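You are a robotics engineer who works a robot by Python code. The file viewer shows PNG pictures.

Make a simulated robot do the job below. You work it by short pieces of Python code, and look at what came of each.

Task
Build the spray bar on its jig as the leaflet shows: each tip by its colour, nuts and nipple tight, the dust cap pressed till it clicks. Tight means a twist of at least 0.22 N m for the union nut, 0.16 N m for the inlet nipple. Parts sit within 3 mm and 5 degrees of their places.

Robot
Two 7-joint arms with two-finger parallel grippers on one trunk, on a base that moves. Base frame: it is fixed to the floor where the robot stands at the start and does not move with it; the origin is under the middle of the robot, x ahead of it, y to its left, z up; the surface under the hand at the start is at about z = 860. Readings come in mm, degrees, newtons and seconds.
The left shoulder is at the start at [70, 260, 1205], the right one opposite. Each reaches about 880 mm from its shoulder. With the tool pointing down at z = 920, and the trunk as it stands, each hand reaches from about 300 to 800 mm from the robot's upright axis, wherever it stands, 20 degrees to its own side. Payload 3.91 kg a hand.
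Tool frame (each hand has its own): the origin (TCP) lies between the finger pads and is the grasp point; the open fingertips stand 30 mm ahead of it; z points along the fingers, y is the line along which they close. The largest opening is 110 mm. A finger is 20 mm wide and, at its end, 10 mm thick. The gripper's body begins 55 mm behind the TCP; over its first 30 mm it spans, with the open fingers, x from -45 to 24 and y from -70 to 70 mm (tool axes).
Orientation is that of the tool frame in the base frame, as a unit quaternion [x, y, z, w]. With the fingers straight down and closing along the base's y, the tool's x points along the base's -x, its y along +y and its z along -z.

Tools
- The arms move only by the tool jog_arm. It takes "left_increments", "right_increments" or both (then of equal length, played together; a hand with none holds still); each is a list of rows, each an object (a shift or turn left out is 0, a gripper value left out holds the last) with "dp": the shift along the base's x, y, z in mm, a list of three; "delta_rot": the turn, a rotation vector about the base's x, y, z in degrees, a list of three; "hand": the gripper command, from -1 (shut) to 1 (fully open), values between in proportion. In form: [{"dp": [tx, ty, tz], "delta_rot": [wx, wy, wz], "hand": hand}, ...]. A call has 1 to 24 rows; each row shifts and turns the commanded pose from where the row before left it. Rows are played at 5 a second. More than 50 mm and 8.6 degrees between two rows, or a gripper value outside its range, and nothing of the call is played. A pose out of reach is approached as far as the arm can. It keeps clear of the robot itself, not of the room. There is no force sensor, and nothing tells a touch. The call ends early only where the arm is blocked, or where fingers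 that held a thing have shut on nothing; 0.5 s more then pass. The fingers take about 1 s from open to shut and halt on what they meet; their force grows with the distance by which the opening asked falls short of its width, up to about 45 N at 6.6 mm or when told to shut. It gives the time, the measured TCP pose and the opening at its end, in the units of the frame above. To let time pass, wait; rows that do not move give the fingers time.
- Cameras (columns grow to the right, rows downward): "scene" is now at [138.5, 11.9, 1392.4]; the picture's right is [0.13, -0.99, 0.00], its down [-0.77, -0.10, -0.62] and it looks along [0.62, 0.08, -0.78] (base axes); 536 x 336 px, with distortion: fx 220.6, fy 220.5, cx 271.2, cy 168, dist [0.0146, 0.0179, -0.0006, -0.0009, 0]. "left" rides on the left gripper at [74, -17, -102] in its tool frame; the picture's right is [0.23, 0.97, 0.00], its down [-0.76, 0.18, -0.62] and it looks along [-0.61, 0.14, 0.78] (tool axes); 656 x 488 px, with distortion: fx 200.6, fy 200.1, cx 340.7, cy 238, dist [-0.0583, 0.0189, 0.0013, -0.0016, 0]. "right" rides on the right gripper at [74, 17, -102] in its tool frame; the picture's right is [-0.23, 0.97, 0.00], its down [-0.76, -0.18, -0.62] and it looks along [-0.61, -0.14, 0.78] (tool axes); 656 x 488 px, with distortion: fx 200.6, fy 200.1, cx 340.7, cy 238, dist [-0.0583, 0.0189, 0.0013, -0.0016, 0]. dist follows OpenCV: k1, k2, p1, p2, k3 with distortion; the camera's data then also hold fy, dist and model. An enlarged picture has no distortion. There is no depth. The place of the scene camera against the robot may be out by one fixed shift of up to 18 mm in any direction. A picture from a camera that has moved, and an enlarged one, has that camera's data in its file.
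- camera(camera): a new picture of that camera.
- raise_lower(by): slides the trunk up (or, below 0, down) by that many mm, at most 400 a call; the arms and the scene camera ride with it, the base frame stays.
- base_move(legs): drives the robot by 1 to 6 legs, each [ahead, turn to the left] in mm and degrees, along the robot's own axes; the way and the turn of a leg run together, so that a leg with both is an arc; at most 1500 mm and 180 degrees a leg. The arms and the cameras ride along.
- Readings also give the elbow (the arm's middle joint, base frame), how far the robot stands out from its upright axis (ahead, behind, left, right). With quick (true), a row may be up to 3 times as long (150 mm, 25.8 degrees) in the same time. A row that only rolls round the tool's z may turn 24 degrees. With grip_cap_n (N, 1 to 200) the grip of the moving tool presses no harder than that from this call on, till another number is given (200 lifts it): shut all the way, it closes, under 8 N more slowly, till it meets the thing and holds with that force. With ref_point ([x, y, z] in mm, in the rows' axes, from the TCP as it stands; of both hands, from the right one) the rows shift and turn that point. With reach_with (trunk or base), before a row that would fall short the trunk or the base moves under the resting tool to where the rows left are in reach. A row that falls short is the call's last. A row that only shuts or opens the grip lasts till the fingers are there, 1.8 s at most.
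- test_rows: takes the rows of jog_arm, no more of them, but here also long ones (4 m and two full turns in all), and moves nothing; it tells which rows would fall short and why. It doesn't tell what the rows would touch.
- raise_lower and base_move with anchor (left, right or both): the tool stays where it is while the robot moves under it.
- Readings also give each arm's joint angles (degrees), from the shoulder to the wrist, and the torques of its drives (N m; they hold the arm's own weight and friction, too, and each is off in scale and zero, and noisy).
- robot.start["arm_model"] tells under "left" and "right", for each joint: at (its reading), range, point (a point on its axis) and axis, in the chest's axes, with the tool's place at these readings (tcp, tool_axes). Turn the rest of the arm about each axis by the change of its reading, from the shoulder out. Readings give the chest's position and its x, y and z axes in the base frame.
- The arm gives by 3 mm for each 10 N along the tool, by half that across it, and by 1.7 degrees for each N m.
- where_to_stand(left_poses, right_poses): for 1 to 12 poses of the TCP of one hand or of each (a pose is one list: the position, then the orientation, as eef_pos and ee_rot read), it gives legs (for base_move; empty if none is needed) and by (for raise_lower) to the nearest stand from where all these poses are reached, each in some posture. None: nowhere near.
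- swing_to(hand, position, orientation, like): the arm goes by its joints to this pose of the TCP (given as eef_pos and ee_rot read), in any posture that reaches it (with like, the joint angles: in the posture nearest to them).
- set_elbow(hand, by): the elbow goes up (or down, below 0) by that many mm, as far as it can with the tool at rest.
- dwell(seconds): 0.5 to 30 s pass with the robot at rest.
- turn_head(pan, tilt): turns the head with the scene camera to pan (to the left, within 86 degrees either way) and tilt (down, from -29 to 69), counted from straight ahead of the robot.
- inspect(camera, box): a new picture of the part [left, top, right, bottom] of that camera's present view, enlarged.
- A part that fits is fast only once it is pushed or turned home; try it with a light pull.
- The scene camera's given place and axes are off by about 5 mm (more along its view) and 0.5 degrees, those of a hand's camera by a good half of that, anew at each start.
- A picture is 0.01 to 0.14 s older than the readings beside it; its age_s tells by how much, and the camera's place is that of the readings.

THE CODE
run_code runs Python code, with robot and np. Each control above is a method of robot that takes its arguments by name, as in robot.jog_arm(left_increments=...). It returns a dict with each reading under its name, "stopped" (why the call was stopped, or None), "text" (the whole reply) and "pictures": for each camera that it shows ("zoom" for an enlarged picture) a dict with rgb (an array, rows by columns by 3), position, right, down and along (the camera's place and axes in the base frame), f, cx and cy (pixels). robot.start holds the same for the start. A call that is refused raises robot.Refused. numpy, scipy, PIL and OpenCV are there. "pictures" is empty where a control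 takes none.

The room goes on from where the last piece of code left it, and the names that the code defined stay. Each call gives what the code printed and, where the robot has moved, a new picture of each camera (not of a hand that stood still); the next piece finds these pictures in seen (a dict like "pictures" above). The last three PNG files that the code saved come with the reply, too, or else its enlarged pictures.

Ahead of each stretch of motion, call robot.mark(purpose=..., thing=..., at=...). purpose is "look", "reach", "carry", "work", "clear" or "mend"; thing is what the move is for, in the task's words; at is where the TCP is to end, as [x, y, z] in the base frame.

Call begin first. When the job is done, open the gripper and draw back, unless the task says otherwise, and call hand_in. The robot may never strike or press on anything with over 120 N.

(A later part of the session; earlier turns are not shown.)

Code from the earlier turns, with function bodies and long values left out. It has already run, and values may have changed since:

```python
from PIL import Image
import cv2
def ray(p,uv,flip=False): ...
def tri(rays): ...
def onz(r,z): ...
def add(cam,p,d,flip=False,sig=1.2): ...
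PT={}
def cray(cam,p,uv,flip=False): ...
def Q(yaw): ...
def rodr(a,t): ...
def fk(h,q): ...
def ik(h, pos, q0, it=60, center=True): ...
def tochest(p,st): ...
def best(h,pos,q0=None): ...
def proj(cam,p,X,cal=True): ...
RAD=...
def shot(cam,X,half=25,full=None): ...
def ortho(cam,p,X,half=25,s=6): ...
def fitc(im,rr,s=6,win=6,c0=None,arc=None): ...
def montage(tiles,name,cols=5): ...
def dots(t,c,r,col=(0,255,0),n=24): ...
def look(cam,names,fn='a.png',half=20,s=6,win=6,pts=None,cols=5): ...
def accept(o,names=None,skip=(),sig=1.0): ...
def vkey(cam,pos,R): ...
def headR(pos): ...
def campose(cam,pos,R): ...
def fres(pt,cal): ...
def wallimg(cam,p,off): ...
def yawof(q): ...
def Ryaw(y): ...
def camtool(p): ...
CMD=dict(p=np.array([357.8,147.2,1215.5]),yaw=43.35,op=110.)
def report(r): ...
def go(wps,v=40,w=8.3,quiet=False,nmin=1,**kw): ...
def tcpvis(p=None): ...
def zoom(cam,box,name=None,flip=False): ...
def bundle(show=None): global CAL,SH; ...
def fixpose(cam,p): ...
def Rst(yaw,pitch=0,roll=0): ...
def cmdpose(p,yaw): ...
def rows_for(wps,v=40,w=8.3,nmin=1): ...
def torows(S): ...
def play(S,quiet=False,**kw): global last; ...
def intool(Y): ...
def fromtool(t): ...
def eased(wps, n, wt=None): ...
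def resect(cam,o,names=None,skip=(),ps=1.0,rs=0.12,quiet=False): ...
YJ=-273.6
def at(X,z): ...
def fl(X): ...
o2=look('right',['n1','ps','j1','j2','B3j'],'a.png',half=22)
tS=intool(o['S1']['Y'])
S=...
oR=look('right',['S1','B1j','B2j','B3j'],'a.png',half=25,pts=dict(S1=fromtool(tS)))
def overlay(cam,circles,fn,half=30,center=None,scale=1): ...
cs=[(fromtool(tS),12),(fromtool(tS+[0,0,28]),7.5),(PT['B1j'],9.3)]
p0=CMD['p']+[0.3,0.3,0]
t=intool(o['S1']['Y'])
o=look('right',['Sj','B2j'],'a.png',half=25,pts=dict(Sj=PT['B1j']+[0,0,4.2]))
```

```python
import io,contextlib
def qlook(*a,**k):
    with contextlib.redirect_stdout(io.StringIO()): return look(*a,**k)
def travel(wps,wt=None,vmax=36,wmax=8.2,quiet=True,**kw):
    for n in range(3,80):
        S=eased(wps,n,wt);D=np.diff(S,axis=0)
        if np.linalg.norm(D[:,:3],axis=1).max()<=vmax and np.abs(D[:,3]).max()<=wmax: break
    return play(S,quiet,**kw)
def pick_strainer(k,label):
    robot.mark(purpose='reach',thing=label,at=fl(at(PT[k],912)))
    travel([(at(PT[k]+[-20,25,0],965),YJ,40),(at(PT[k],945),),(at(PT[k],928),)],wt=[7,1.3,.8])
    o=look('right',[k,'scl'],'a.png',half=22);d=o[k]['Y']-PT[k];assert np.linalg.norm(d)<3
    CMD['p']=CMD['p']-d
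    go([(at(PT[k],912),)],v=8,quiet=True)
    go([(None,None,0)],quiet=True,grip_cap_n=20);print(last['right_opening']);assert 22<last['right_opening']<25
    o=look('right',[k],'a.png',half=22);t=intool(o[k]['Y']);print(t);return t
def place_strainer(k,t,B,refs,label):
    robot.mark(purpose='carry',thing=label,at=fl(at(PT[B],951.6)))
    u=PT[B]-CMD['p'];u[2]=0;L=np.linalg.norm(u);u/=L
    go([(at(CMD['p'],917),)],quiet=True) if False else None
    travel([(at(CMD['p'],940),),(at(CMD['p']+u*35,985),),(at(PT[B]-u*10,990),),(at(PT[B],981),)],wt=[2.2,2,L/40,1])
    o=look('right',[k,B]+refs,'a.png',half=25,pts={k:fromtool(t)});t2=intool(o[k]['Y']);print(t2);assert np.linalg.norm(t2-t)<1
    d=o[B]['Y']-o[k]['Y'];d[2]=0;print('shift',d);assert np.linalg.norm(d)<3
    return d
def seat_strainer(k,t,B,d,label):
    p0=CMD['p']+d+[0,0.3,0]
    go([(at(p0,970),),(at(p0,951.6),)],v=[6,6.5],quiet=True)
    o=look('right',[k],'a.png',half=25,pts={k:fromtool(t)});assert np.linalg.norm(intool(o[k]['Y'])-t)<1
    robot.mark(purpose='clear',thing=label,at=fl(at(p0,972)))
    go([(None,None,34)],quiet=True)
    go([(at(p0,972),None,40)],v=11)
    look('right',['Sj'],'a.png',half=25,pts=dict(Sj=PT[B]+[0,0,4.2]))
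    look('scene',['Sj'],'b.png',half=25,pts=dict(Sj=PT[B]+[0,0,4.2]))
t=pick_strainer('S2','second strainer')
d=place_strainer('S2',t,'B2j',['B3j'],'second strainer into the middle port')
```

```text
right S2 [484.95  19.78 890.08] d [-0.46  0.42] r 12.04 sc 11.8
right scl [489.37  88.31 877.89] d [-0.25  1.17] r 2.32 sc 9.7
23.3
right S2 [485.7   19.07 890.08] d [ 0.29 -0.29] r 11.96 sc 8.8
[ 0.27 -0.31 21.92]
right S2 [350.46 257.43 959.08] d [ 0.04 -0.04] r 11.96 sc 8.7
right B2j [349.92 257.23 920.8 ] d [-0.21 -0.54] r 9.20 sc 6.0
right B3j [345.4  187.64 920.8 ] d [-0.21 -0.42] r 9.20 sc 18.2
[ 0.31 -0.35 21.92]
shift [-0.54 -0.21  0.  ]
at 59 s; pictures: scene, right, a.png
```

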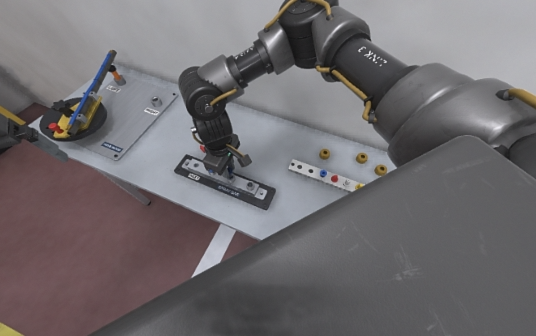

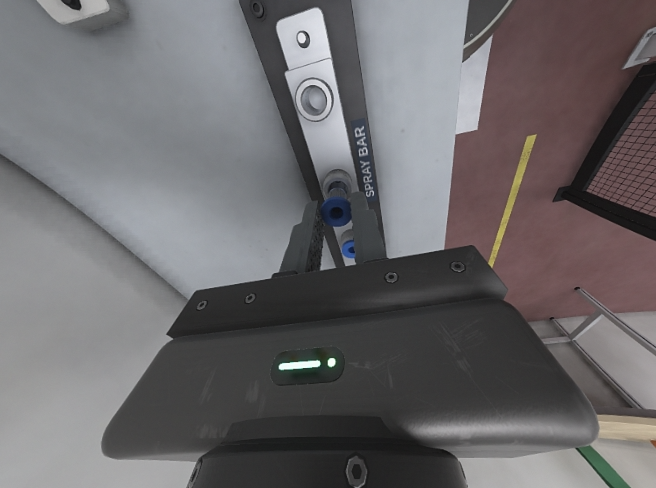

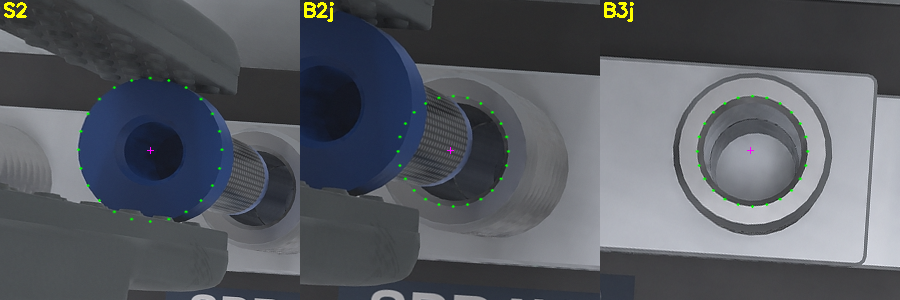

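```python
seat_strainer('S2',t,'B2j',d,'second strainer')
import shutil;shutil.copy('a.png','c.png')
t=pick_strainer('S3','third strainer')
d=place_strainer('S3',t,'B3j',['ps'],'third strainer into the last port')
```

```text
right S2 [349.92 257.48 929.68] d [ 0.04 -0.08] r 11.96 sc 9.1
t 61.7 stop None | cmd [349.59 257.86 972.  ] -273.6 | read-cmd [-0.99 -0.46 -0.8 ] cam-cmd [-1.35  0.8  -0.37] dyaw 0.02 tilt [-0.08 -0.19] op 40.2
   q [84.7, 10.0, -111.0, 97.3, -69.0, -7.7, 137.5] tau [22.46, -1.25, 7.24, -1.02, -0.01, 0.07, -0.12] elbow [494.7, 96.7, 1325.4] chest 1371.6
right Sj [349.55 257.89 925.  ] d [-0.58  0.12] r 11.96 sc 11.1
scene Sj [347.55 256.31 925.  ] d [-2.58 -1.46] r 12.50 sc 5.2
right S3 [483.41 -23.65 890.08] d [ 0.79 -1.08] r 11.96 sc 11.9
right scl [486.04  89.73 877.89] d [-3.58  2.58] r 2.23 sc 1.0
23.2
right S3 [483.03 -21.86 890.08] d [0.42 0.71] r 11.96 sc 8.6
[-0.73 -0.37 21.92]
right S3 [346.07 188.76 959.08] d [0.04 0.  ] r 11.96 sc 8.1
right B3j [344.74 189.18 920.8 ] d [-0.88  1.12] r 9.20 sc 5.5
right ps [342.9  151.81 890.37] d [-0.67  1.33] r 2.78 sc 15.6
[-0.74 -0.41 21.92]
shift [-1.33  0.42  0.  ]
at 70 s; pictures: scene, right, b.png, c.png, a.png
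```

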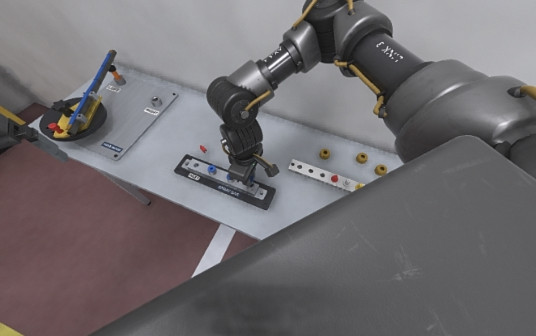

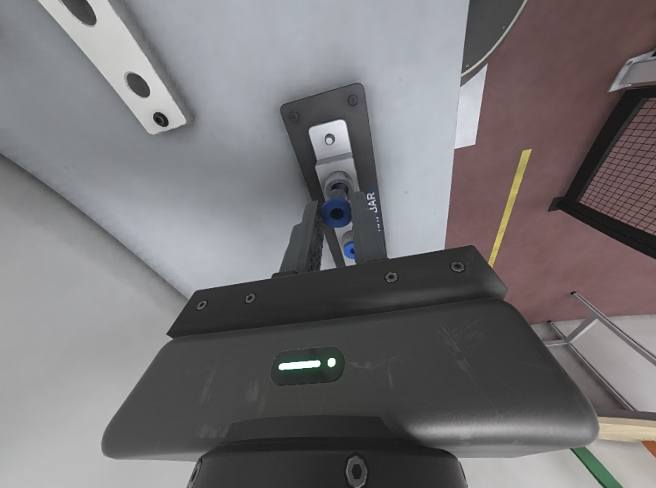

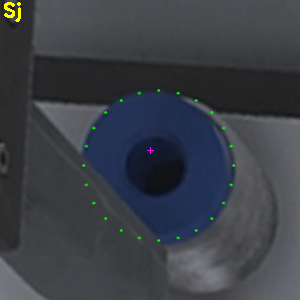

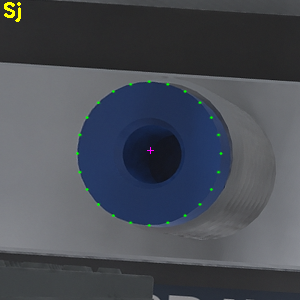

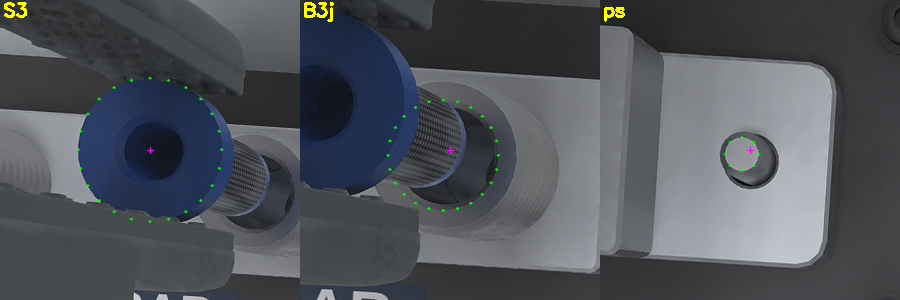

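```python
seat_strainer('S3',t,'B3j',d,'third strainer')
shutil.copy('a.png','c.png')
CMD['p']=CMD['p']+[0.5,-0.7,0]
robot.mark(purpose='reach',thing='green tip',at=fl(at(PT['grn'],911)))
travel([(at(PT['grn']+[-12,35,0],968),YJ,36),(at(PT['grn'],952),),(at(PT['grn'],938),)],wt=[9,1.3,.8],quiet=False)
o=look('right',['grn','yel','white','red','nip','scr','n2','n3','cap','n1'],'a.png',half=22)
zoom('right',[255,95,405,207],'b.png');
```

```text
right S3 [344.74 189.48 929.68] d [0.04 0.  ] r 11.96 sc 8.0
t 73.2 stop None | cmd [344.28 188.77 972.  ] -273.6 | read-cmd [0.42 0.73 0.4 ] cam-cmd [-0.69 -0.24 -0.89] dyaw 0.05 tilt [-0.25 -0.32] op 40.3
   q [85.2, 16.7, -113.2, 113.2, -68.9, -13.5, 145.6] tau [20.65, -0.92, 7.15, -0.2, 0.11, 0.04, -0.11] elbow [519.1, 62.8, 1324.7] chest 1369.8
right Sj [344.95 188.81 925.  ] d [-0.67  0.75] r 11.92 sc 11.4
scene Sj [345.03 187.64 925.  ] d [-0.58 -0.42] r 11.54 sc 4.6
t 76.7 stop None | cmd [ 471.79 -189.73  938.  ] -273.6 | read-cmd [-0.49 -0.27 -1.  ] cam-cmd [ 0.04  0.17 -0.94] dyaw 0.01 tilt [-0.15 -0.13] op 37.2
   q [74.6, 86.9, -122.1, 128.5, -50.0, -27.9, 82.2] tau [5.57, 3.52, 4.31, 1.04, 0.05, -0.1, -0.12] elbow [514.0, -377.5, 1341.6] chest 1370.6
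right grn [ 471.96 -190.06  898.71] d [ 0.17 -0.33] r 1.26 sc 9.1
right yel [ 474.7  -148.05  898.71] d [ 0.29 -0.12] r 1.26 sc 18.0
right white [ 479.17 -109.16  898.71] d [ 2.   -2.96] r 0.80 sc 1.1
right red [479.36 -59.37 898.71] d [-0.5   5.08] r 0.84 sc 2.1
right nip [ 469.3  -232.02  905.69] d [ 0.33 -0.42] r 3.59 sc 13.2
right scr [ 467.82 -257.85  877.9 ] d [0.38 0.04] r 2.36 sc 7.9
right n2 [ 603.46 -141.45  880.36] d [0.79 0.79] r 7.79 sc 12.9
right n3 [ 574.86 -211.91  880.37] d [0.42 0.25] r 7.75 sc 13.7
right cap [ 567.39 -283.92  878.12] d [ 1.54 -0.25] r 8.12 sc 7.2
right n1 [579.03  -5.51 880.36] d [4.08 5.25] r 6.50 sc 1.5
at 77 s; pictures: scene, right, c.png, a.png, b.png
```

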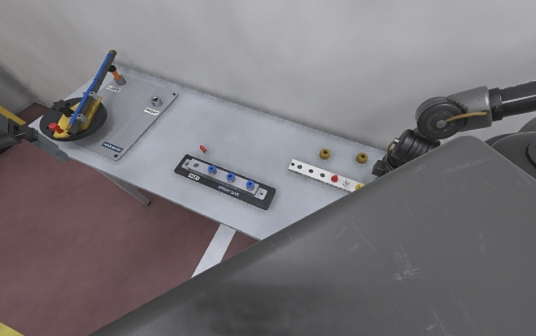

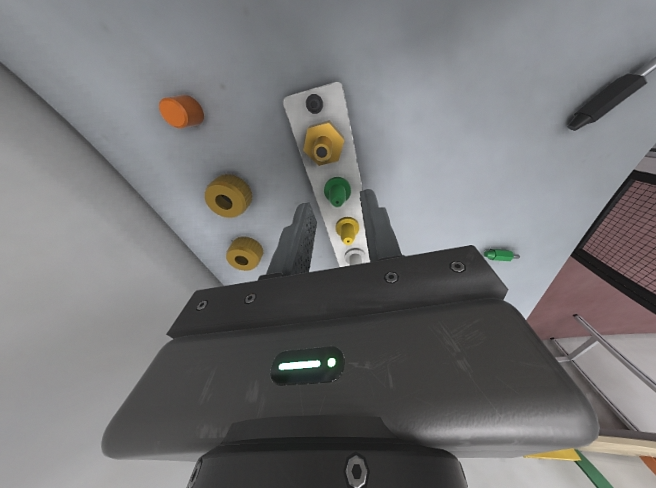

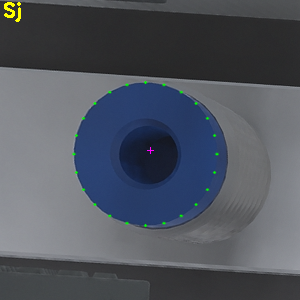

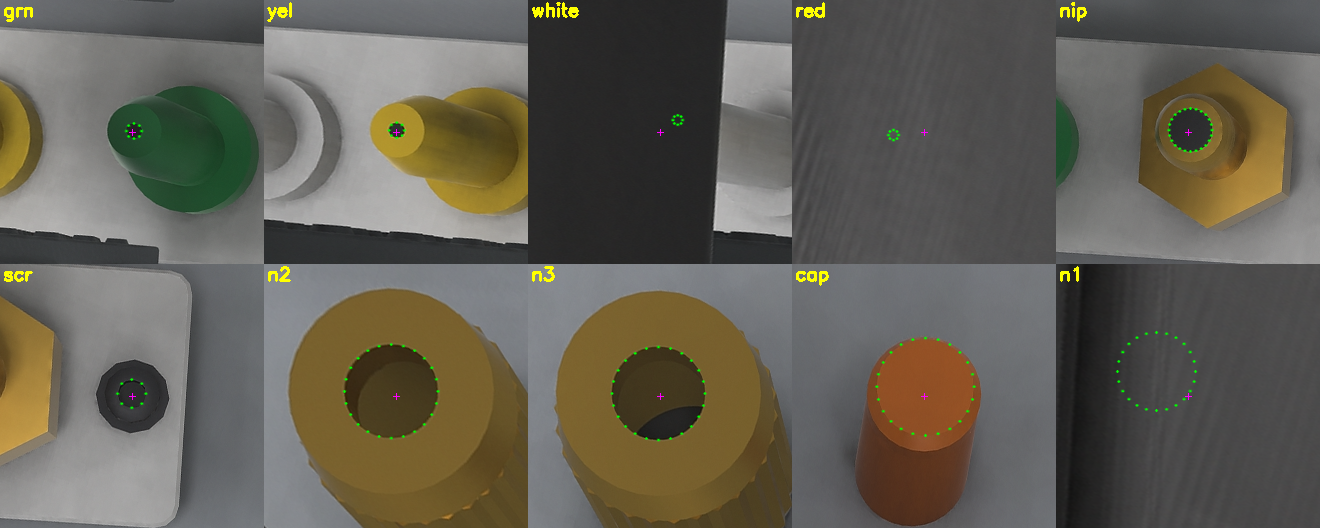

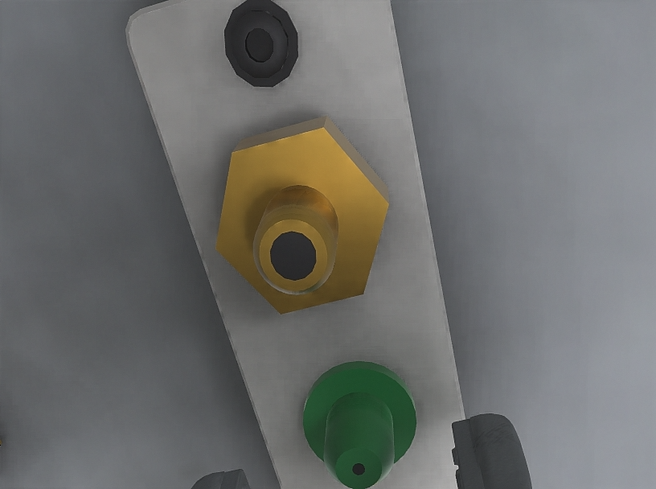

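```python
accept(o,('grn','yel','nip','scr','n2','n3','cap'))
bundle(['grn','yel','red','nip','n1','n2','n3','cap','scr'])
def fitz(cam,X,zs,rr,arc=None,half=25):
    # height and radius of a level circle on the upright axis through X
    p=shot(cam,at(X,np.mean(zs)),half);best=[]
    for z in zs:
        b,sc=fitc(ortho(cam,p,at(X,z),half,6),rr,6,0.0,arc=arc);best.append((round(float(sc),1),float(z),round(float(b[2]/6),2),(b[:2]-(12*half-1)/2)/6))
    return best
for k in ('grn','yel'):
    print(k,sorted(fitz('right',PT[k],np.arange(872,884,.5),(11,12.6),arc=[(-110,110)]),key=lambda x:-x[0])[:6])
p=shot('right',at(PT['nip'],886),25)
montage([ortho('right',p,at(PT['nip'],z),25,8) for z in (884,887)]+[ortho('right',shot('right',at(PT['yel'],878),25),at(PT['yel'],878),25,8)],'a.png')
oS=look('scene',['ps','pb','j1','j2','j3','j4'],'b.png');resect('scene',oS,ps=2)
for i in (1,2,3): RAD['Sj%d'%i]=(11.8,12.1);PT['Sj%d'%i]=PT['B%dj'%i]+[0,0,4.2]
oS=look('scene',['Sj1','Sj2','Sj3','inlj'],'b.png',half=25)
oL=look('left',['pb','j3','j4','inlj'],'c.png');resect('left',oL,ps=2)
oL=look('left',['Sj1'],'c.png',half=25)
```

```text
cost 36.7 n 453 right [ 2.98  0.23 -3.96  0.02 -0.13  0.27] +- [0.33 0.33 0.53 0.08 0.08 0.08]
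cap [ 566.75 -283.88  878.27] [1.68 0.81 2.19]
grn [ 471.9  -189.95  898.47] [0.6  0.58 0.69]
n1 [574.93 -10.71 880.54] [0.55 0.45 0.75]
n2 [ 602.67 -142.09  880.55] [0.66 0.57 0.75]
n3 [ 574.33 -212.08  880.53] [0.7  0.63 0.75]
nip [ 469.2  -231.92  905.32] [0.64 0.62 0.73]
red [479.97 -64.56 898.48] [0.51 0.47 0.69]
scr [ 467.54 -257.82  878.  ] [0.67 0.67 0.71]
yel [ 474.6  -148.07  898.49] [0.57 0.55 0.7 ]
grn [(8.5, 877.5, 12.04, array([-0.25, -0.12])), (8.5, 878.0, 12.0, array([-0.08, -0.04])), (8.5, 878.5, 11.96, array([0.17, 0.  ])), (8.5, 879.0, 11.96, array([0.25, 0.08])), (8.0, 875.5, 12.5, array([-0.04, -0.25])), (8.0, 876.0, 12.42, array([ 0.21, -0.17]))]
yel [(12.1, 878.0, 12.0, array([-0.25, -0.12])), (12.1, 878.5, 12.0, array([ 0.04, -0.04])), (11.9, 879.0, 12.04, array([0.25, 0.04])), (10.4, 875.5, 12.46, array([ 0.25, -0.25])), (10.4, 877.5, 11.75, array([-0.25, -0.17])), (10.2, 875.0, 12.42, array([ 0.04, -0.25]))]
scene ps [342.05 150.09 890.37] d [-1.54 -0.38] r 2.74 sc 13.2
scene pb [360.14 434.52 890.37] d [-1.67 -0.54] r 4.10 sc 6.8
scene j1 [368.46 123.45 874.36] d [-1.42 -0.42] r 2.32 sc 7.8
scene j2 [312.55 126.95 874.36] d [-1.54 -0.46] r 2.27 sc 8.4
scene j3 [389.54 457.59 874.36] d [-1.71 -0.5 ] r 2.27 sc 8.0
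scene j4 [334.03 461.37 874.35] d [-1.54 -0.33] r 2.27 sc 8.3
view [ 0.14 -0.18  0.13  0.01  0.   -0.01] res mm [ 0.05 -0.03 -0.06 -0.06 -0.03  0.08 -0.02 -0.05 -0.   -0.04  0.05  0.11]
scene Sj1 [355.25 327.02 925.  ] d [ 0.58 -0.42] r 11.93 sc 9.7
scene Sj2 [349.44 257.95 925.  ] d [-0.71  0.21] r 11.97 sc 9.8
scene Sj3 [345.6  188.12 925.  ] d [-0.04  0.08] r 11.97 sc 10.0
scene inlj [358.98 392.19 902.66] d [0.08 0.04] r 9.20 sc 9.0
left pb [360.76 434.52 890.37] d [-1.04 -0.54] r 4.14 sc 7.9
left j3 [390.62 457.67 874.36] d [-0.62 -0.42] r 2.27 sc 8.8
left j4 [334.73 461.25 874.35] d [-0.83 -0.46] r 2.27 sc 9.0
left inlj [358.15 391.56 902.66] d [-0.75 -0.58] r 9.24 sc 10.6
view [-0.22  0.49  1.01 -0.01  0.01 -0.  ] res mm [-0.12  0.17  0.05 -0.13  0.01 -0.    0.05 -0.02]
left Sj1 [355.   327.14 925.  ] d [ 0.33 -0.29] r 11.97 sc 11.8
at 77 s; pictures: a.png, b.png, c.png
```

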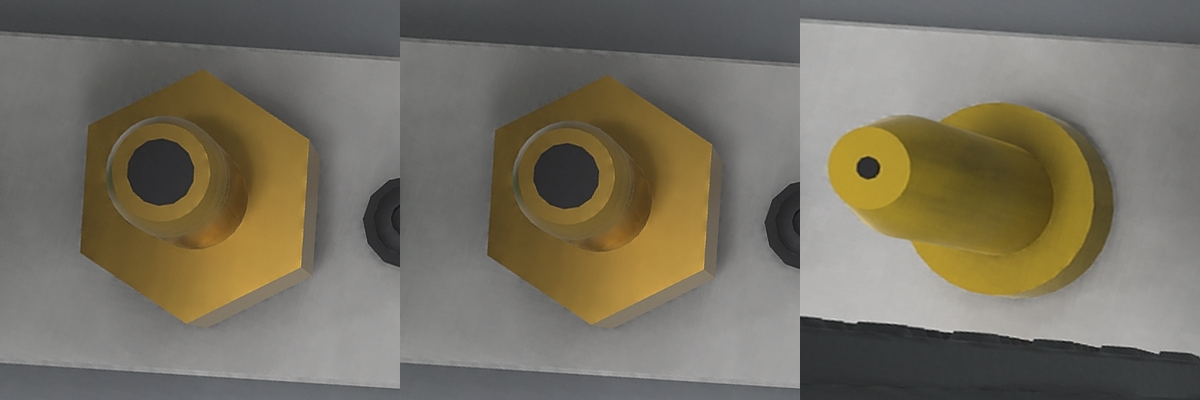

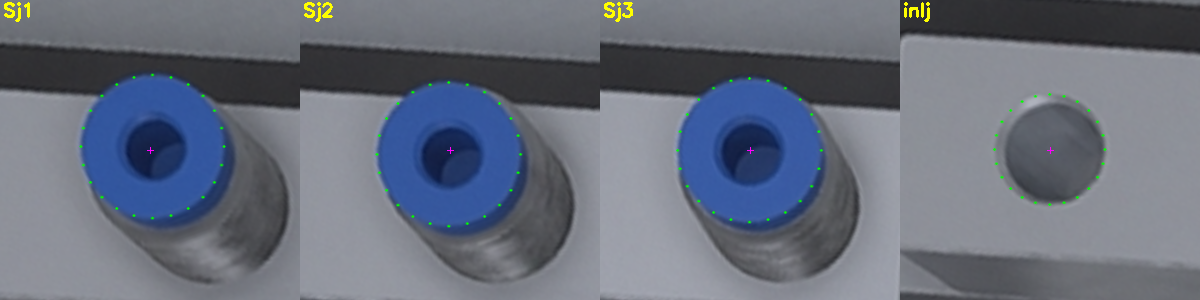

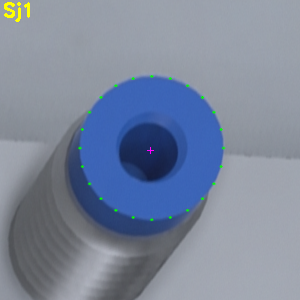

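```python
for i in (1,2,3): PT['Sj%d'%i]=oS['Sj%d'%i]['Y']
def grip_tip(k,o):
    d=o[k]['Y']-PT[k];d[2]=0;assert np.linalg.norm(d)<3
    CMD['p']=CMD['p']-d
    go([(at(PT[k],910.5),None,28)],v=9.5,quiet=True)
    go([(None,None,0)],quiet=True,grip_cap_n=20);print(last['right_opening']);assert 11<last['right_opening']<15
    o=look('right',[k],'a.png',half=22,win=3);t=intool(o[k]['Y']);print(t);return t
def carry_tip(k,t,B,refs,label):
    robot.mark(purpose='carry',thing=label,at=fl(at(PT[B],961)))
    u=PT[B]-CMD['p'];u[2]=0;L=np.linalg.norm(u);u/=L
    travel([(at(CMD['p'],935),),(at(CMD['p']+u*25,975),),(at(PT[B]-u*90,992),),(at(PT[B]-u*10,990),),(at(PT[B],980),)],wt=[2,1.8,(L-115)/40,2.3,1],vmax=40,quiet=False)
    o=look('right',[k,B]+refs,'a.png',half=25,win=4,pts={k:fromtool(t)});t2=intool(o[k]['Y']);print(t2);assert np.linalg.norm(t2-t)<1
    d=o[B]['Y']-o[k]['Y'];d[2]=0;print('shift',d);assert np.linalg.norm(d)<3
    return d
o=qlook('right',['grn'],'a.png',half=22)
t=grip_tip('grn',o)
d=carry_tip('grn',t,'Sj1',['Sj2'],'green tip onto the port next to the inlet')
cs=[(fromtool(t+[0,0,20]),12),(fromtool(t+[0,0,31]),4.3),(PT['Sj1'],12)]
montage([overlay(c,cs,None,scale=2) for c in ('scene','left')],'b.png')
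```

```text
13.1
right grn [ 472.15 -190.41  898.47] d [ 0.25 -0.46] r 1.26 sc 7.1
[ 0.44 -0.28 12.03]
t 84.0 stop None | cmd [355.25 327.02 980.  ] -273.6 | read-cmd [0.15 0.58 0.4 ] cam-cmd [ 1.64  1.91 -0.77] dyaw 0.01 tilt [-0.06 -0.43] op 13.1
   q [85.4, 2.1, -109.9, 78.9, -69.7, -0.5, 128.3] tau [23.92, -0.35, 7.25, -0.74, 0.08, -0.13, -0.01] elbow [457.2, 134.7, 1326.3] chest 1370.2
right grn [355.54 326.56 967.97] d [0.04 0.  ] r 1.26 sc 7.2
right Sj1 [353.46 325.06 925.  ] d [-1.79 -1.96] r 11.80 sc 5.5
right Sj2 [348.48 257.41 925.  ] d [-0.96 -0.54] r 12.05 sc 10.2
[ 0.44 -0.32 12.03]
shift [-2.08 -1.5   0.  ]
at 84 s; pictures: scene, right, a.png, b.png
```

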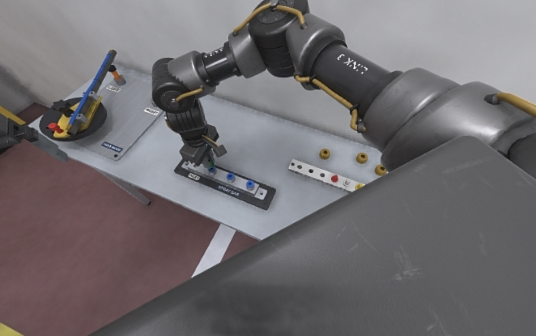

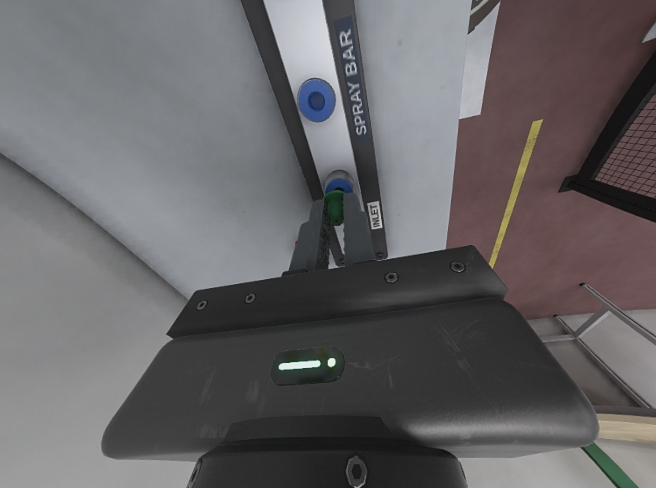

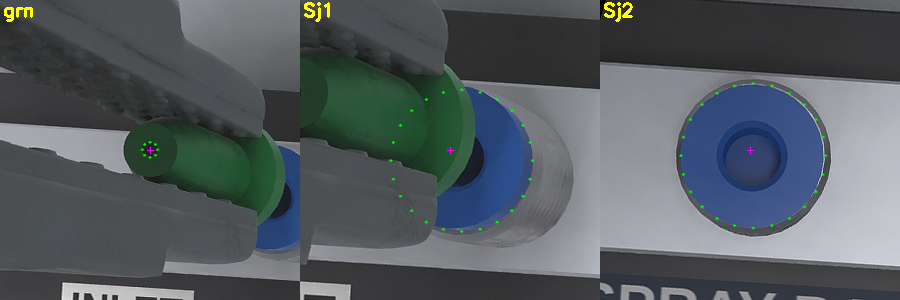

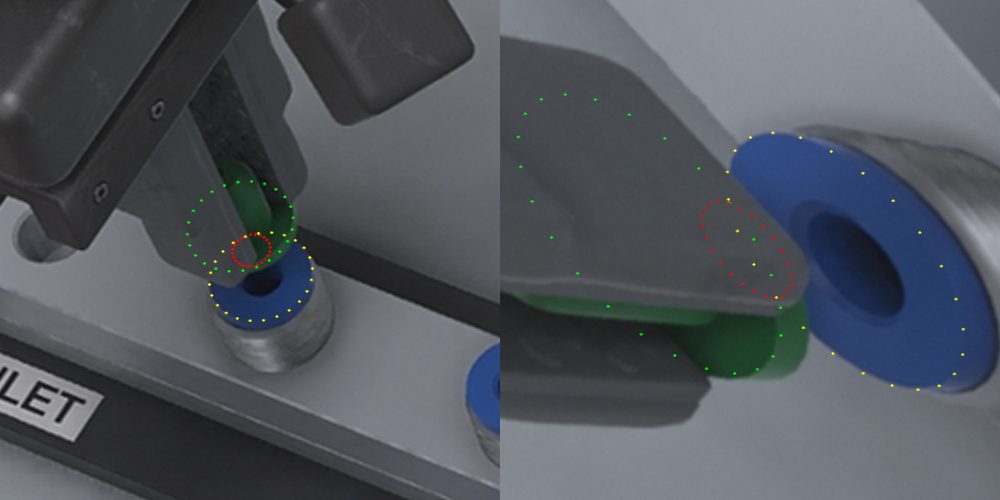

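```python
def seat_tip(k,t,B,d,label):
    p0=CMD['p']+d
    go([(at(p0,972),),(at(p0,960.8),)],v=[4,4])
    o=look('right',[k],'a.png',half=25,win=3,pts={k:fromtool(t)});t2=intool(o[k]['Y']);print(t2-t);assert np.linalg.norm(t2-t)<.7
    assert last['right_eef_pos'][2]-CMD['p'][2]<2.5
    robot.mark(purpose='clear',thing=label,at=fl(at(p0,992)))
    go([(None,None,28)],quiet=True)
    go([(at(p0,992),None,36)],v=11,quiet=True)
    look('right',[k],'c.png',half=30,win=3,pts={k:PT[B]+[0,0,24]})
    look('scene',[k,'ps','j1'],'b.png',half=25,win=4,pts={k:PT[B]+[0,0,24]})
seat_tip('grn',t,'Sj1',np.array([-1.4,0.15,0]),'green tip')
look('right',['Sj2'],'a.png');
```

```text
t 85.4 stop None | cmd [353.85 327.17 960.8 ] -273.6 | read-cmd [ 0.75  1.93 -0.5 ] cam-cmd [-0.54  1.37 -0.25] dyaw 0.12 tilt [-0.03 -0.51] op 13.1
   q [83.4, 1.5, -110.8, 76.9, -68.5, -1.6, 127.1] tau [24.29, -1.39, 6.88, -1.31, 0.07, -0.15, -0.02] elbow [449.4, 136.3, 1316.5] chest 1370.2
right grn [354.14 326.71 948.77] d [0.04 0.  ] r 1.26 sc 6.6
[-0.   -0.04  0.  ]
right grn [354.71 326.43 949.  ] d [-0.54 -0.58] r 1.22 sc 8.5
scene grn [354.17 325.52 949.  ] d [-1.08 -1.5 ] r 1.18 sc 7.0
scene ps [342.8  150.   890.37] d [-0.79 -0.46] r 2.70 sc 12.7
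scene j1 [369.17 123.45 874.36] d [-0.71 -0.42] r 2.27 sc 7.8
right Sj2 [348.94 258.07 925.  ] d [-0.5   0.12] r 11.84 sc 10.7
at 87 s; pictures: scene, right, c.png, b.png, a.png
```

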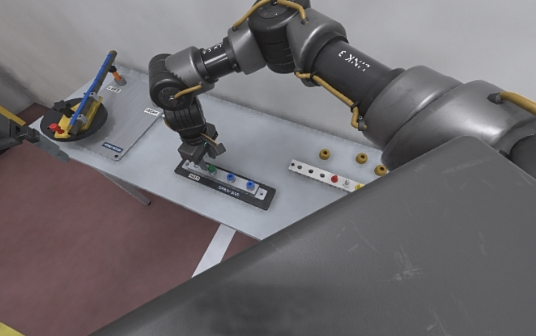

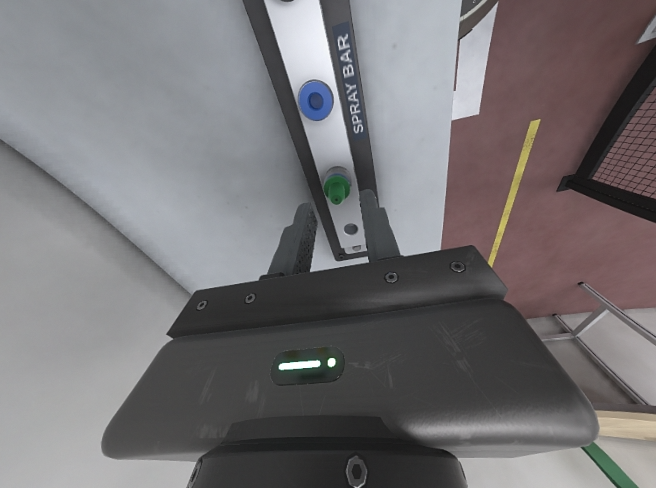

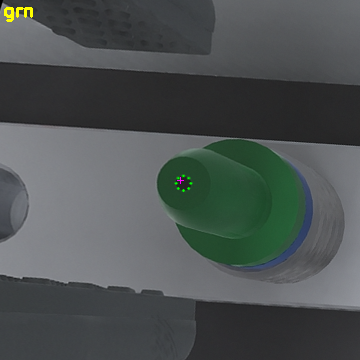

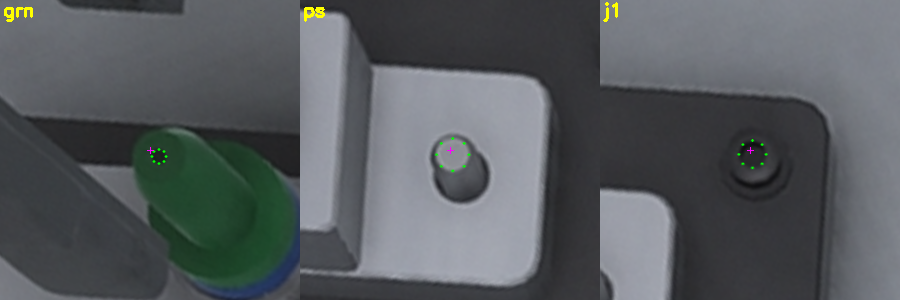

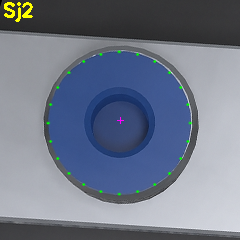

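```python
for i in (1,2,3): RAD['Sj%d'%i]=(5.7,6.2)
print(qlook('right',['Sj2'],'a.png')['Sj2']['Y']-PT['Sj2'])
def reach_tip(k,label):
    robot.mark(purpose='reach',thing=label,at=fl(at(PT[k],910.5)))
    L=np.linalg.norm((PT[k]-CMD['p'])[:2])
    travel([(at(PT[k]+[-12,35,0],965),YJ,36),(at(PT[k],950),),(at(PT[k],937),)],wt=[L/45,1.3,.8],vmax=40)
    return look('right',[k],'a.png',half=22,win=4)
o=reach_tip('red','red tip')
t=grip_tip('red',o)
d=carry_tip('red',t,'Sj2',['Sj3','ps'],'red tip onto the middle port')
```

```text
[-0.42  0.04  0.  ]
right red [479.39 -64.19 898.48] d [-0.58  0.38] r 1.22 sc 10.5
13.0
right red [480.22 -64.9  898.48] d [ 0.25 -0.33] r 1.26 sc 8.1
[ 0.32 -0.27 12.02]
t 96.3 stop None | cmd [349.44 257.95 980.  ] -273.6 | read-cmd [0.26 1.25 0.6 ] cam-cmd [-0.34  2.23  0.09] dyaw -0.03 tilt [-0.03 -0.16] op 13.0
   q [85.6, 10.1, -110.3, 98.0, -69.8, -6.9, 138.2] tau [22.59, -0.04, 7.44, -0.24, 0.06, -0.14, -0.01] elbow [492.8, 100.4, 1332.6] chest 1371.3
right red [349.73 257.57 967.98] d [ 0.04 -0.04] r 1.22 sc 8.2
right Sj2 [349.61 257.78 925.  ] d [ 0.17 -0.17] r 5.70 sc 4.0
right Sj3 [345.39 187.91 925.  ] d [-0.21 -0.21] r 5.91 sc 9.5
right ps [343.34 150.55 890.37] d [-0.25  0.08] r 2.78 sc 21.4
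[ 0.36 -0.31 12.02]
shift [-0.12  0.21  0.  ]
at 96 s; pictures: scene, right, a.png
```

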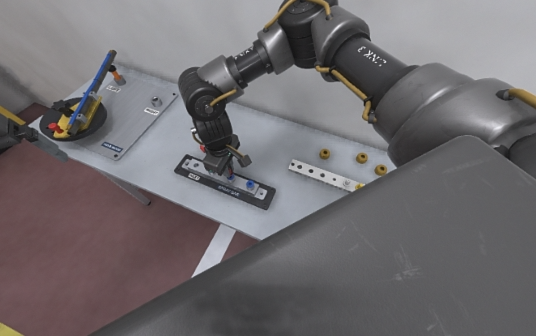

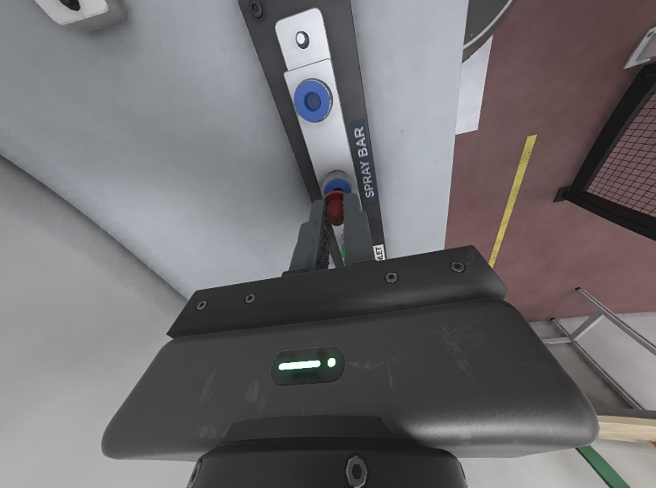

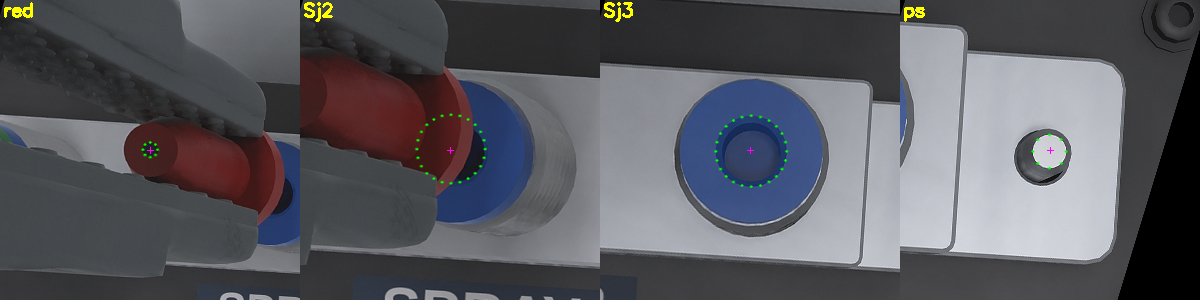

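```python
seat_tip('red',t,'Sj2',np.array([-0.25,0.3,0]),'red tip')
o=reach_tip('yel','yellow tip')
t=grip_tip('yel',o)
d=carry_tip('yel',t,'Sj3',['ps','j1','j2'],'yellow tip onto the last port')
```

```text
t 97.7 stop None | cmd [349.19 258.25 960.8 ] -273.6 | read-cmd [ 0.51  1.65 -0.6 ] cam-cmd [-2.19  0.15 -0.72] dyaw -0.07 tilt [-0.11 -0.37] op 13.0
   q [83.5, 9.7, -111.2, 95.8, -68.6, -8.4, 136.5] tau [23.07, -0.26, 7.35, 0.06, 0.07, -0.08, -0.06] elbow [489.5, 99.0, 1318.9] chest 1369.3
right red [349.48 257.92 948.78] d [0.04 0.  ] r 1.26 sc 7.7
[-0.   -0.04  0.  ]
right red [349.4  256.82 949.  ] d [-0.04 -1.12] r 1.22 sc 8.8
scene red [349.69 258.28 949.  ] d [0.25 0.33] r 1.18 sc 6.7
scene ps [343.63 150.46 890.37] d [0.04 0.  ] r 2.74 sc 12.5
scene j1 [370.   123.78 874.36] d [ 0.12 -0.08] r 2.32 sc 7.8
right yel [ 474.94 -147.78  898.49] d [0.33 0.29] r 1.26 sc 13.1
12.8
right yel [ 474.9  -149.48  898.49] d [ 0.29 -1.42] r 1.22 sc 7.7
[ 1.4  -0.38 12.01]
t 109.2 stop None | cmd [345.6  188.12 980.  ] -273.6 | read-cmd [1.4  1.88 0.6 ] cam-cmd [-0.21  3.57 -0.  ] dyaw -0.03 tilt [-0.32 -0.38] op 12.8
   q [85.0, 17.2, -111.0, 113.4, -71.1, -12.7, 145.7] tau [20.41, 0.1, 7.34, -0.33, 0.1, -0.09, -0.12] elbow [522.7, 60.1, 1326.5] chest 1368.9
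right yel [345.89 186.71 967.99] d [0. 0.] r 1.26 sc 8.0
right Sj3 [345.3  186.66 925.  ] d [-0.29 -1.46] r 5.70 sc 4.1
right ps [342.88 149.38 890.37] d [-0.71 -1.08] r 2.78 sc 16.3
right j1 [369.17 122.91 874.36] d [-0.71 -0.96] r 2.32 sc 8.5
right j2 [313.51 126.36 874.36] d [-0.58 -1.04] r 2.32 sc 7.7
[ 1.4  -0.38 12.01]
shift [-0.58 -0.04  0.  ]
at 109 s; pictures: scene, right, c.png, b.png, a.png
```

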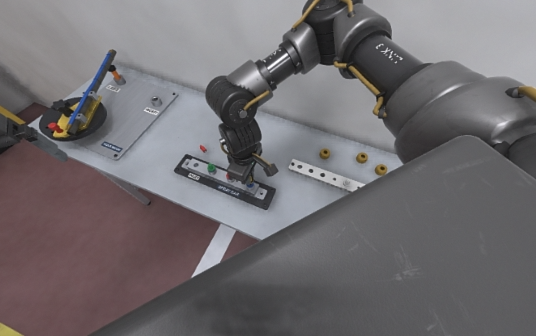

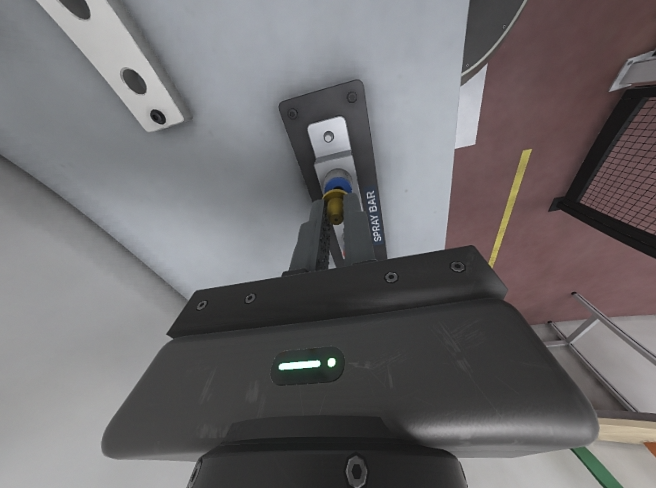

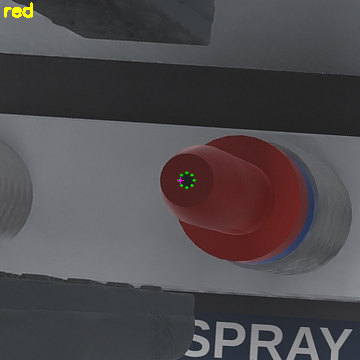

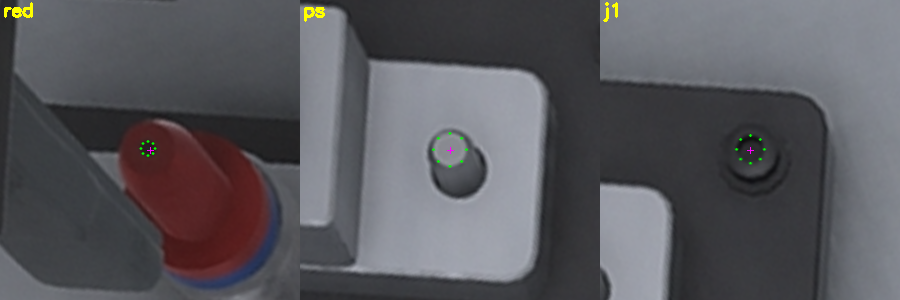

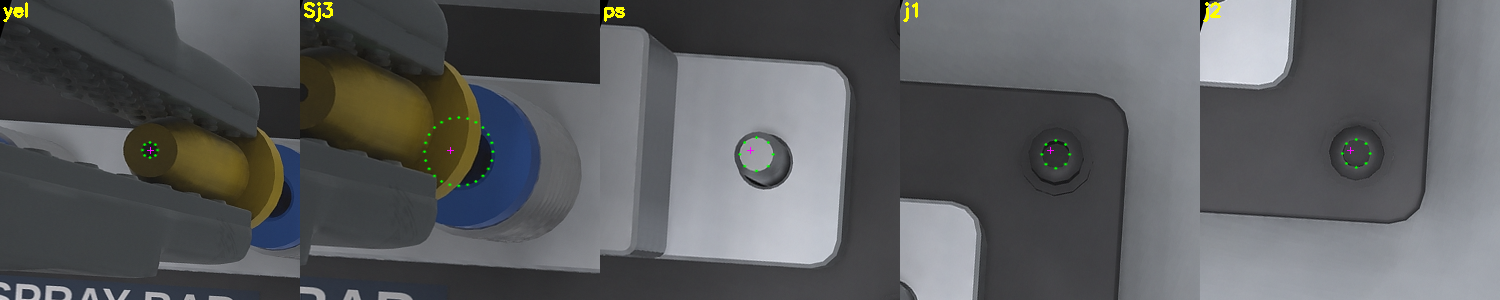

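```python
seat_tip('yel',t,'Sj3',np.array([-0.8,0.15,0]),'yellow tip')
o=look('right',['ps','j1','j2','scl'],'a.png');tp=resect('right',o)
print(last['text'])
p=shot('scene',at(PT['n1'],870),28)
cs=[(PT['n1'],17),(at(PT['n1'],876),18.5),(at(PT['n1'],860.3),18.5)]
overlay('scene',cs,'a.png',scale=2);
```

```text
t 110.7 stop None | cmd [344.8  188.27 960.8 ] -273.6 | read-cmd [ 1.9   2.73 -1.9 ] cam-cmd [ 0.54  2.97 -0.16] dyaw -0.06 tilt [-0.2  -0.47] op 12.8
   q [83.2, 16.6, -112.9, 111.0, -69.0, -14.4, 143.8] tau [21.0, -0.76, 6.89, 0.63, 0.11, -0.11, -0.02] elbow [518.0, 61.9, 1316.7] chest 1369.5
right yel [345.09 186.86 948.79] d [0. 0.] r 1.26 sc 8.4
[0. 0. 0.]
right yel [344.85 187.   949.  ] d [-0.75 -1.12] r 1.22 sc 12.4
scene yel [345.68 188.46 949.  ] d [0.08 0.33] r 1.13 sc 11.0
scene ps [343.84 150.67 890.37] d [0.25 0.21] r 2.74 sc 10.2
scene j1 [370.29 123.95 874.36] d [0.42 0.08] r 2.32 sc 7.6
right ps [343.17 149.84 890.37] d [-0.42 -0.62] r 2.78 sc 16.0
right j1 [369.5  123.28 874.36] d [-0.38 -0.58] r 2.32 sc 8.9
right j2 [313.72 126.91 874.36] d [-0.38 -0.5 ] r 2.27 sc 7.6
right scl [489.49  86.54 877.98] d [-0.17 -0.62] r 2.27 sc 8.8
view [-0.24  0.33  0.49 -0.02  0.01 -0.  ] res mm [-0.03  0.1  -0.03  0.02 -0.01 -0.08  0.05 -0.02]
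tcp-cmd [ 0.38  0.52 -0.15] dyaw 0.01 tilt [-0.    0.03]
t: 112.8
left_eef_pos: [135.2, 572.8, 1164.8]
left_ee_rot: [-0.4, 0.916, 0.0, 0.0]
left_opening: 109.6
left_joint angles: [114.5, 33.0, -121.2, 97.1, -70.4, 18.1, 151.6]
left_joint torques: [20.73, -3.23, 7.89, -2.66, 0.04, -0.07, 0.08]
left_elbow: [-97.9, 554.3, 1494.4]
right_eef_pos: [344.5, 190.5, 991.5]
right_ee_rot: [-0.685, 0.728, -0.001, -0.004]
right_opening: 37.0
right_joint angles: [86.5, 17.1, -110.8, 114.8, -71.4, -11.6, 147.1]
right_joint torques: [21.19, -0.65, 7.31, -0.06, -0.05, 0.01, -0.1]
right_elbow: [522.5, 60.3, 1339.6]
right joints allow a turn about the tool's z of: [20.0, -320.0]
trunk travel left (down, up): [-880.0, 60.0]
robot x, y, heading: [-28.4, -26.9, 47.4]
stands out: [603.0, 284.0, 525.0, 411.0]
chest position: [-27.2, -26.0, 1369.5]
chest axes: [[0.6788, 0.7343, -0.0002], [-0.7343, 0.6788, 0.0], [0.0001, 0.0002, 1.0]]
head pan, tilt: [-27.9, 60.0]
at 113 s; pictures: scene, right, c.png, b.png, a.png
```

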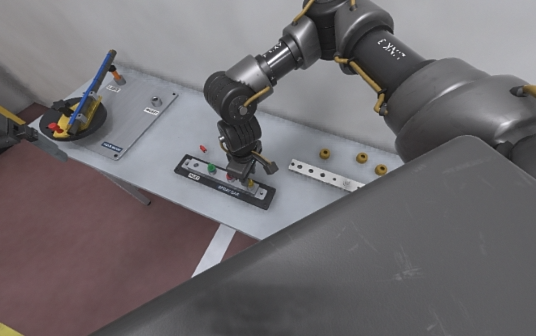

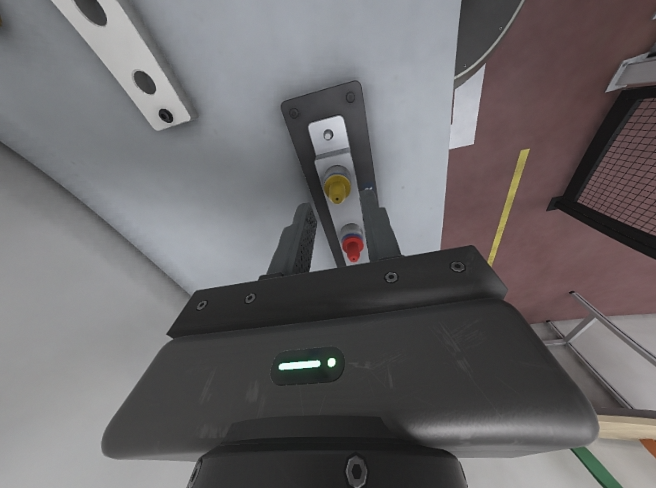

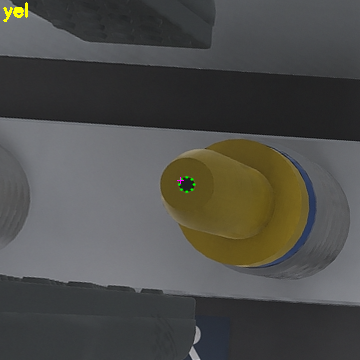

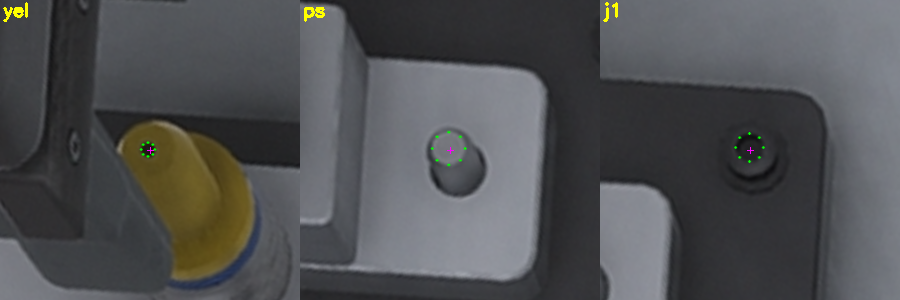

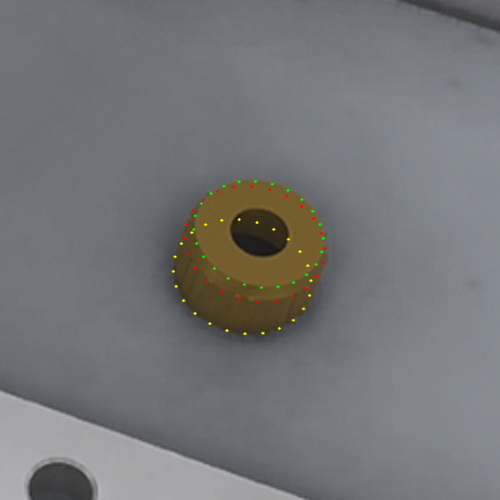

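```python
CMD['p']=tp
robot.mark(purpose='reach',thing='first union nut',at=fl(at(PT['n1'],891.7)))
travel([(at(PT['n1']+[-15,15,0],958),-125,56),(at(PT['n1'],940),-112),(at(PT['n1'],922),-110)],wt=[18,2.2,1.3],quiet=False)
o=look('right',['n1','n2','n3','white','scl'],'a.png',half=25)
oS=look('scene',['ps','pb','j1','j2','j3','j4'],'b.png');resect('scene',oS,ps=2)
for i in (1,2,3): RAD['T%d'%i]=(1.1,1.35);PT['T%d'%i]=PT['Sj%d'%i]+[0,0,24]
oS=look('scene',['T1','T2','T3'],'b.png',half=30,win=3)
oL=qlook('left',['pb','j3','j4','inlj'],'c.png');resect('left',oL,ps=2)
oL=look('left',['T1'],'c.png',half=30,win=3)
```

```text
t 118.1 stop None | cmd [574.93 -10.71 922.  ] -110.0 | read-cmd [ 0.67  1.81 -0.3 ] cam-cmd [-0.57 -0.31  0.48] dyaw -0.29 tilt [ 0.04 -0.  ] op 55.8
   q [84.3, 57.1, -123.7, 102.7, -52.7, -11.0, -69.7] tau [17.5, 1.28, 6.29, -0.63, 0.03, 0.02, -0.03] elbow [587.7, -193.3, 1332.3] chest 1371.5
right n1 [573.34 -11.46 880.54] d [-1.58 -0.75] r 7.75 sc 13.8
right n2 [ 599.25 -146.09  880.55] d [-3.42 -4.  ] r 8.25 sc 1.0
right n3 [ 579.37 -206.54  880.53] d [5.04 5.54] r 6.50 sc 1.6
right white [ 483.3  -109.33  898.48] d [ 5.96 -3.  ] r 0.80 sc 1.5
right scl [487.32  86.   877.98] d [-2.33 -1.17] r 2.27 sc 11.6
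scene ps [343.17 150.38 890.37] d [-0.42 -0.08] r 2.70 sc 13.3
scene pb [361.3  434.44 890.37] d [-0.5  -0.62] r 4.10 sc 6.9
scene j1 [369.58 123.78 874.36] d [-0.29 -0.08] r 2.27 sc 8.0
scene j2 [313.84 127.36 874.36] d [-0.25 -0.04] r 2.32 sc 8.1
scene j3 [390.71 457.5  874.36] d [-0.54 -0.58] r 2.32 sc 8.2
scene j4 [335.28 461.21 874.35] d [-0.29 -0.5 ] r 2.27 sc 8.3
view [ 0.29 -0.41 -0.7   0.02 -0.    0.  ] res mm [ 0.05 -0.07 -0.04 -0.07 -0.04  0.05  0.02  0.03  0.02 -0.05  0.01  0.11]
scene T1 [355.04 326.77 949.  ] d [-0.21 -0.25] r 1.18 sc 11.4
scene T2 [349.73 258.37 949.  ] d [0.29 0.42] r 1.10 sc 11.2
scene T3 [345.22 188.16 949.  ] d [-0.38  0.04] r 1.14 sc 17.2
view [-0.29  0.47  1.03 -0.01  0.01  0.  ] res mm [-0.1   0.12  0.06 -0.15  0.01  0.03  0.03  0.  ]
left T1 [355.   326.81 949.  ] d [-0.25 -0.21] r 1.18 sc 12.5
at 118 s; pictures: scene, right, a.png, b.png, c.png
```

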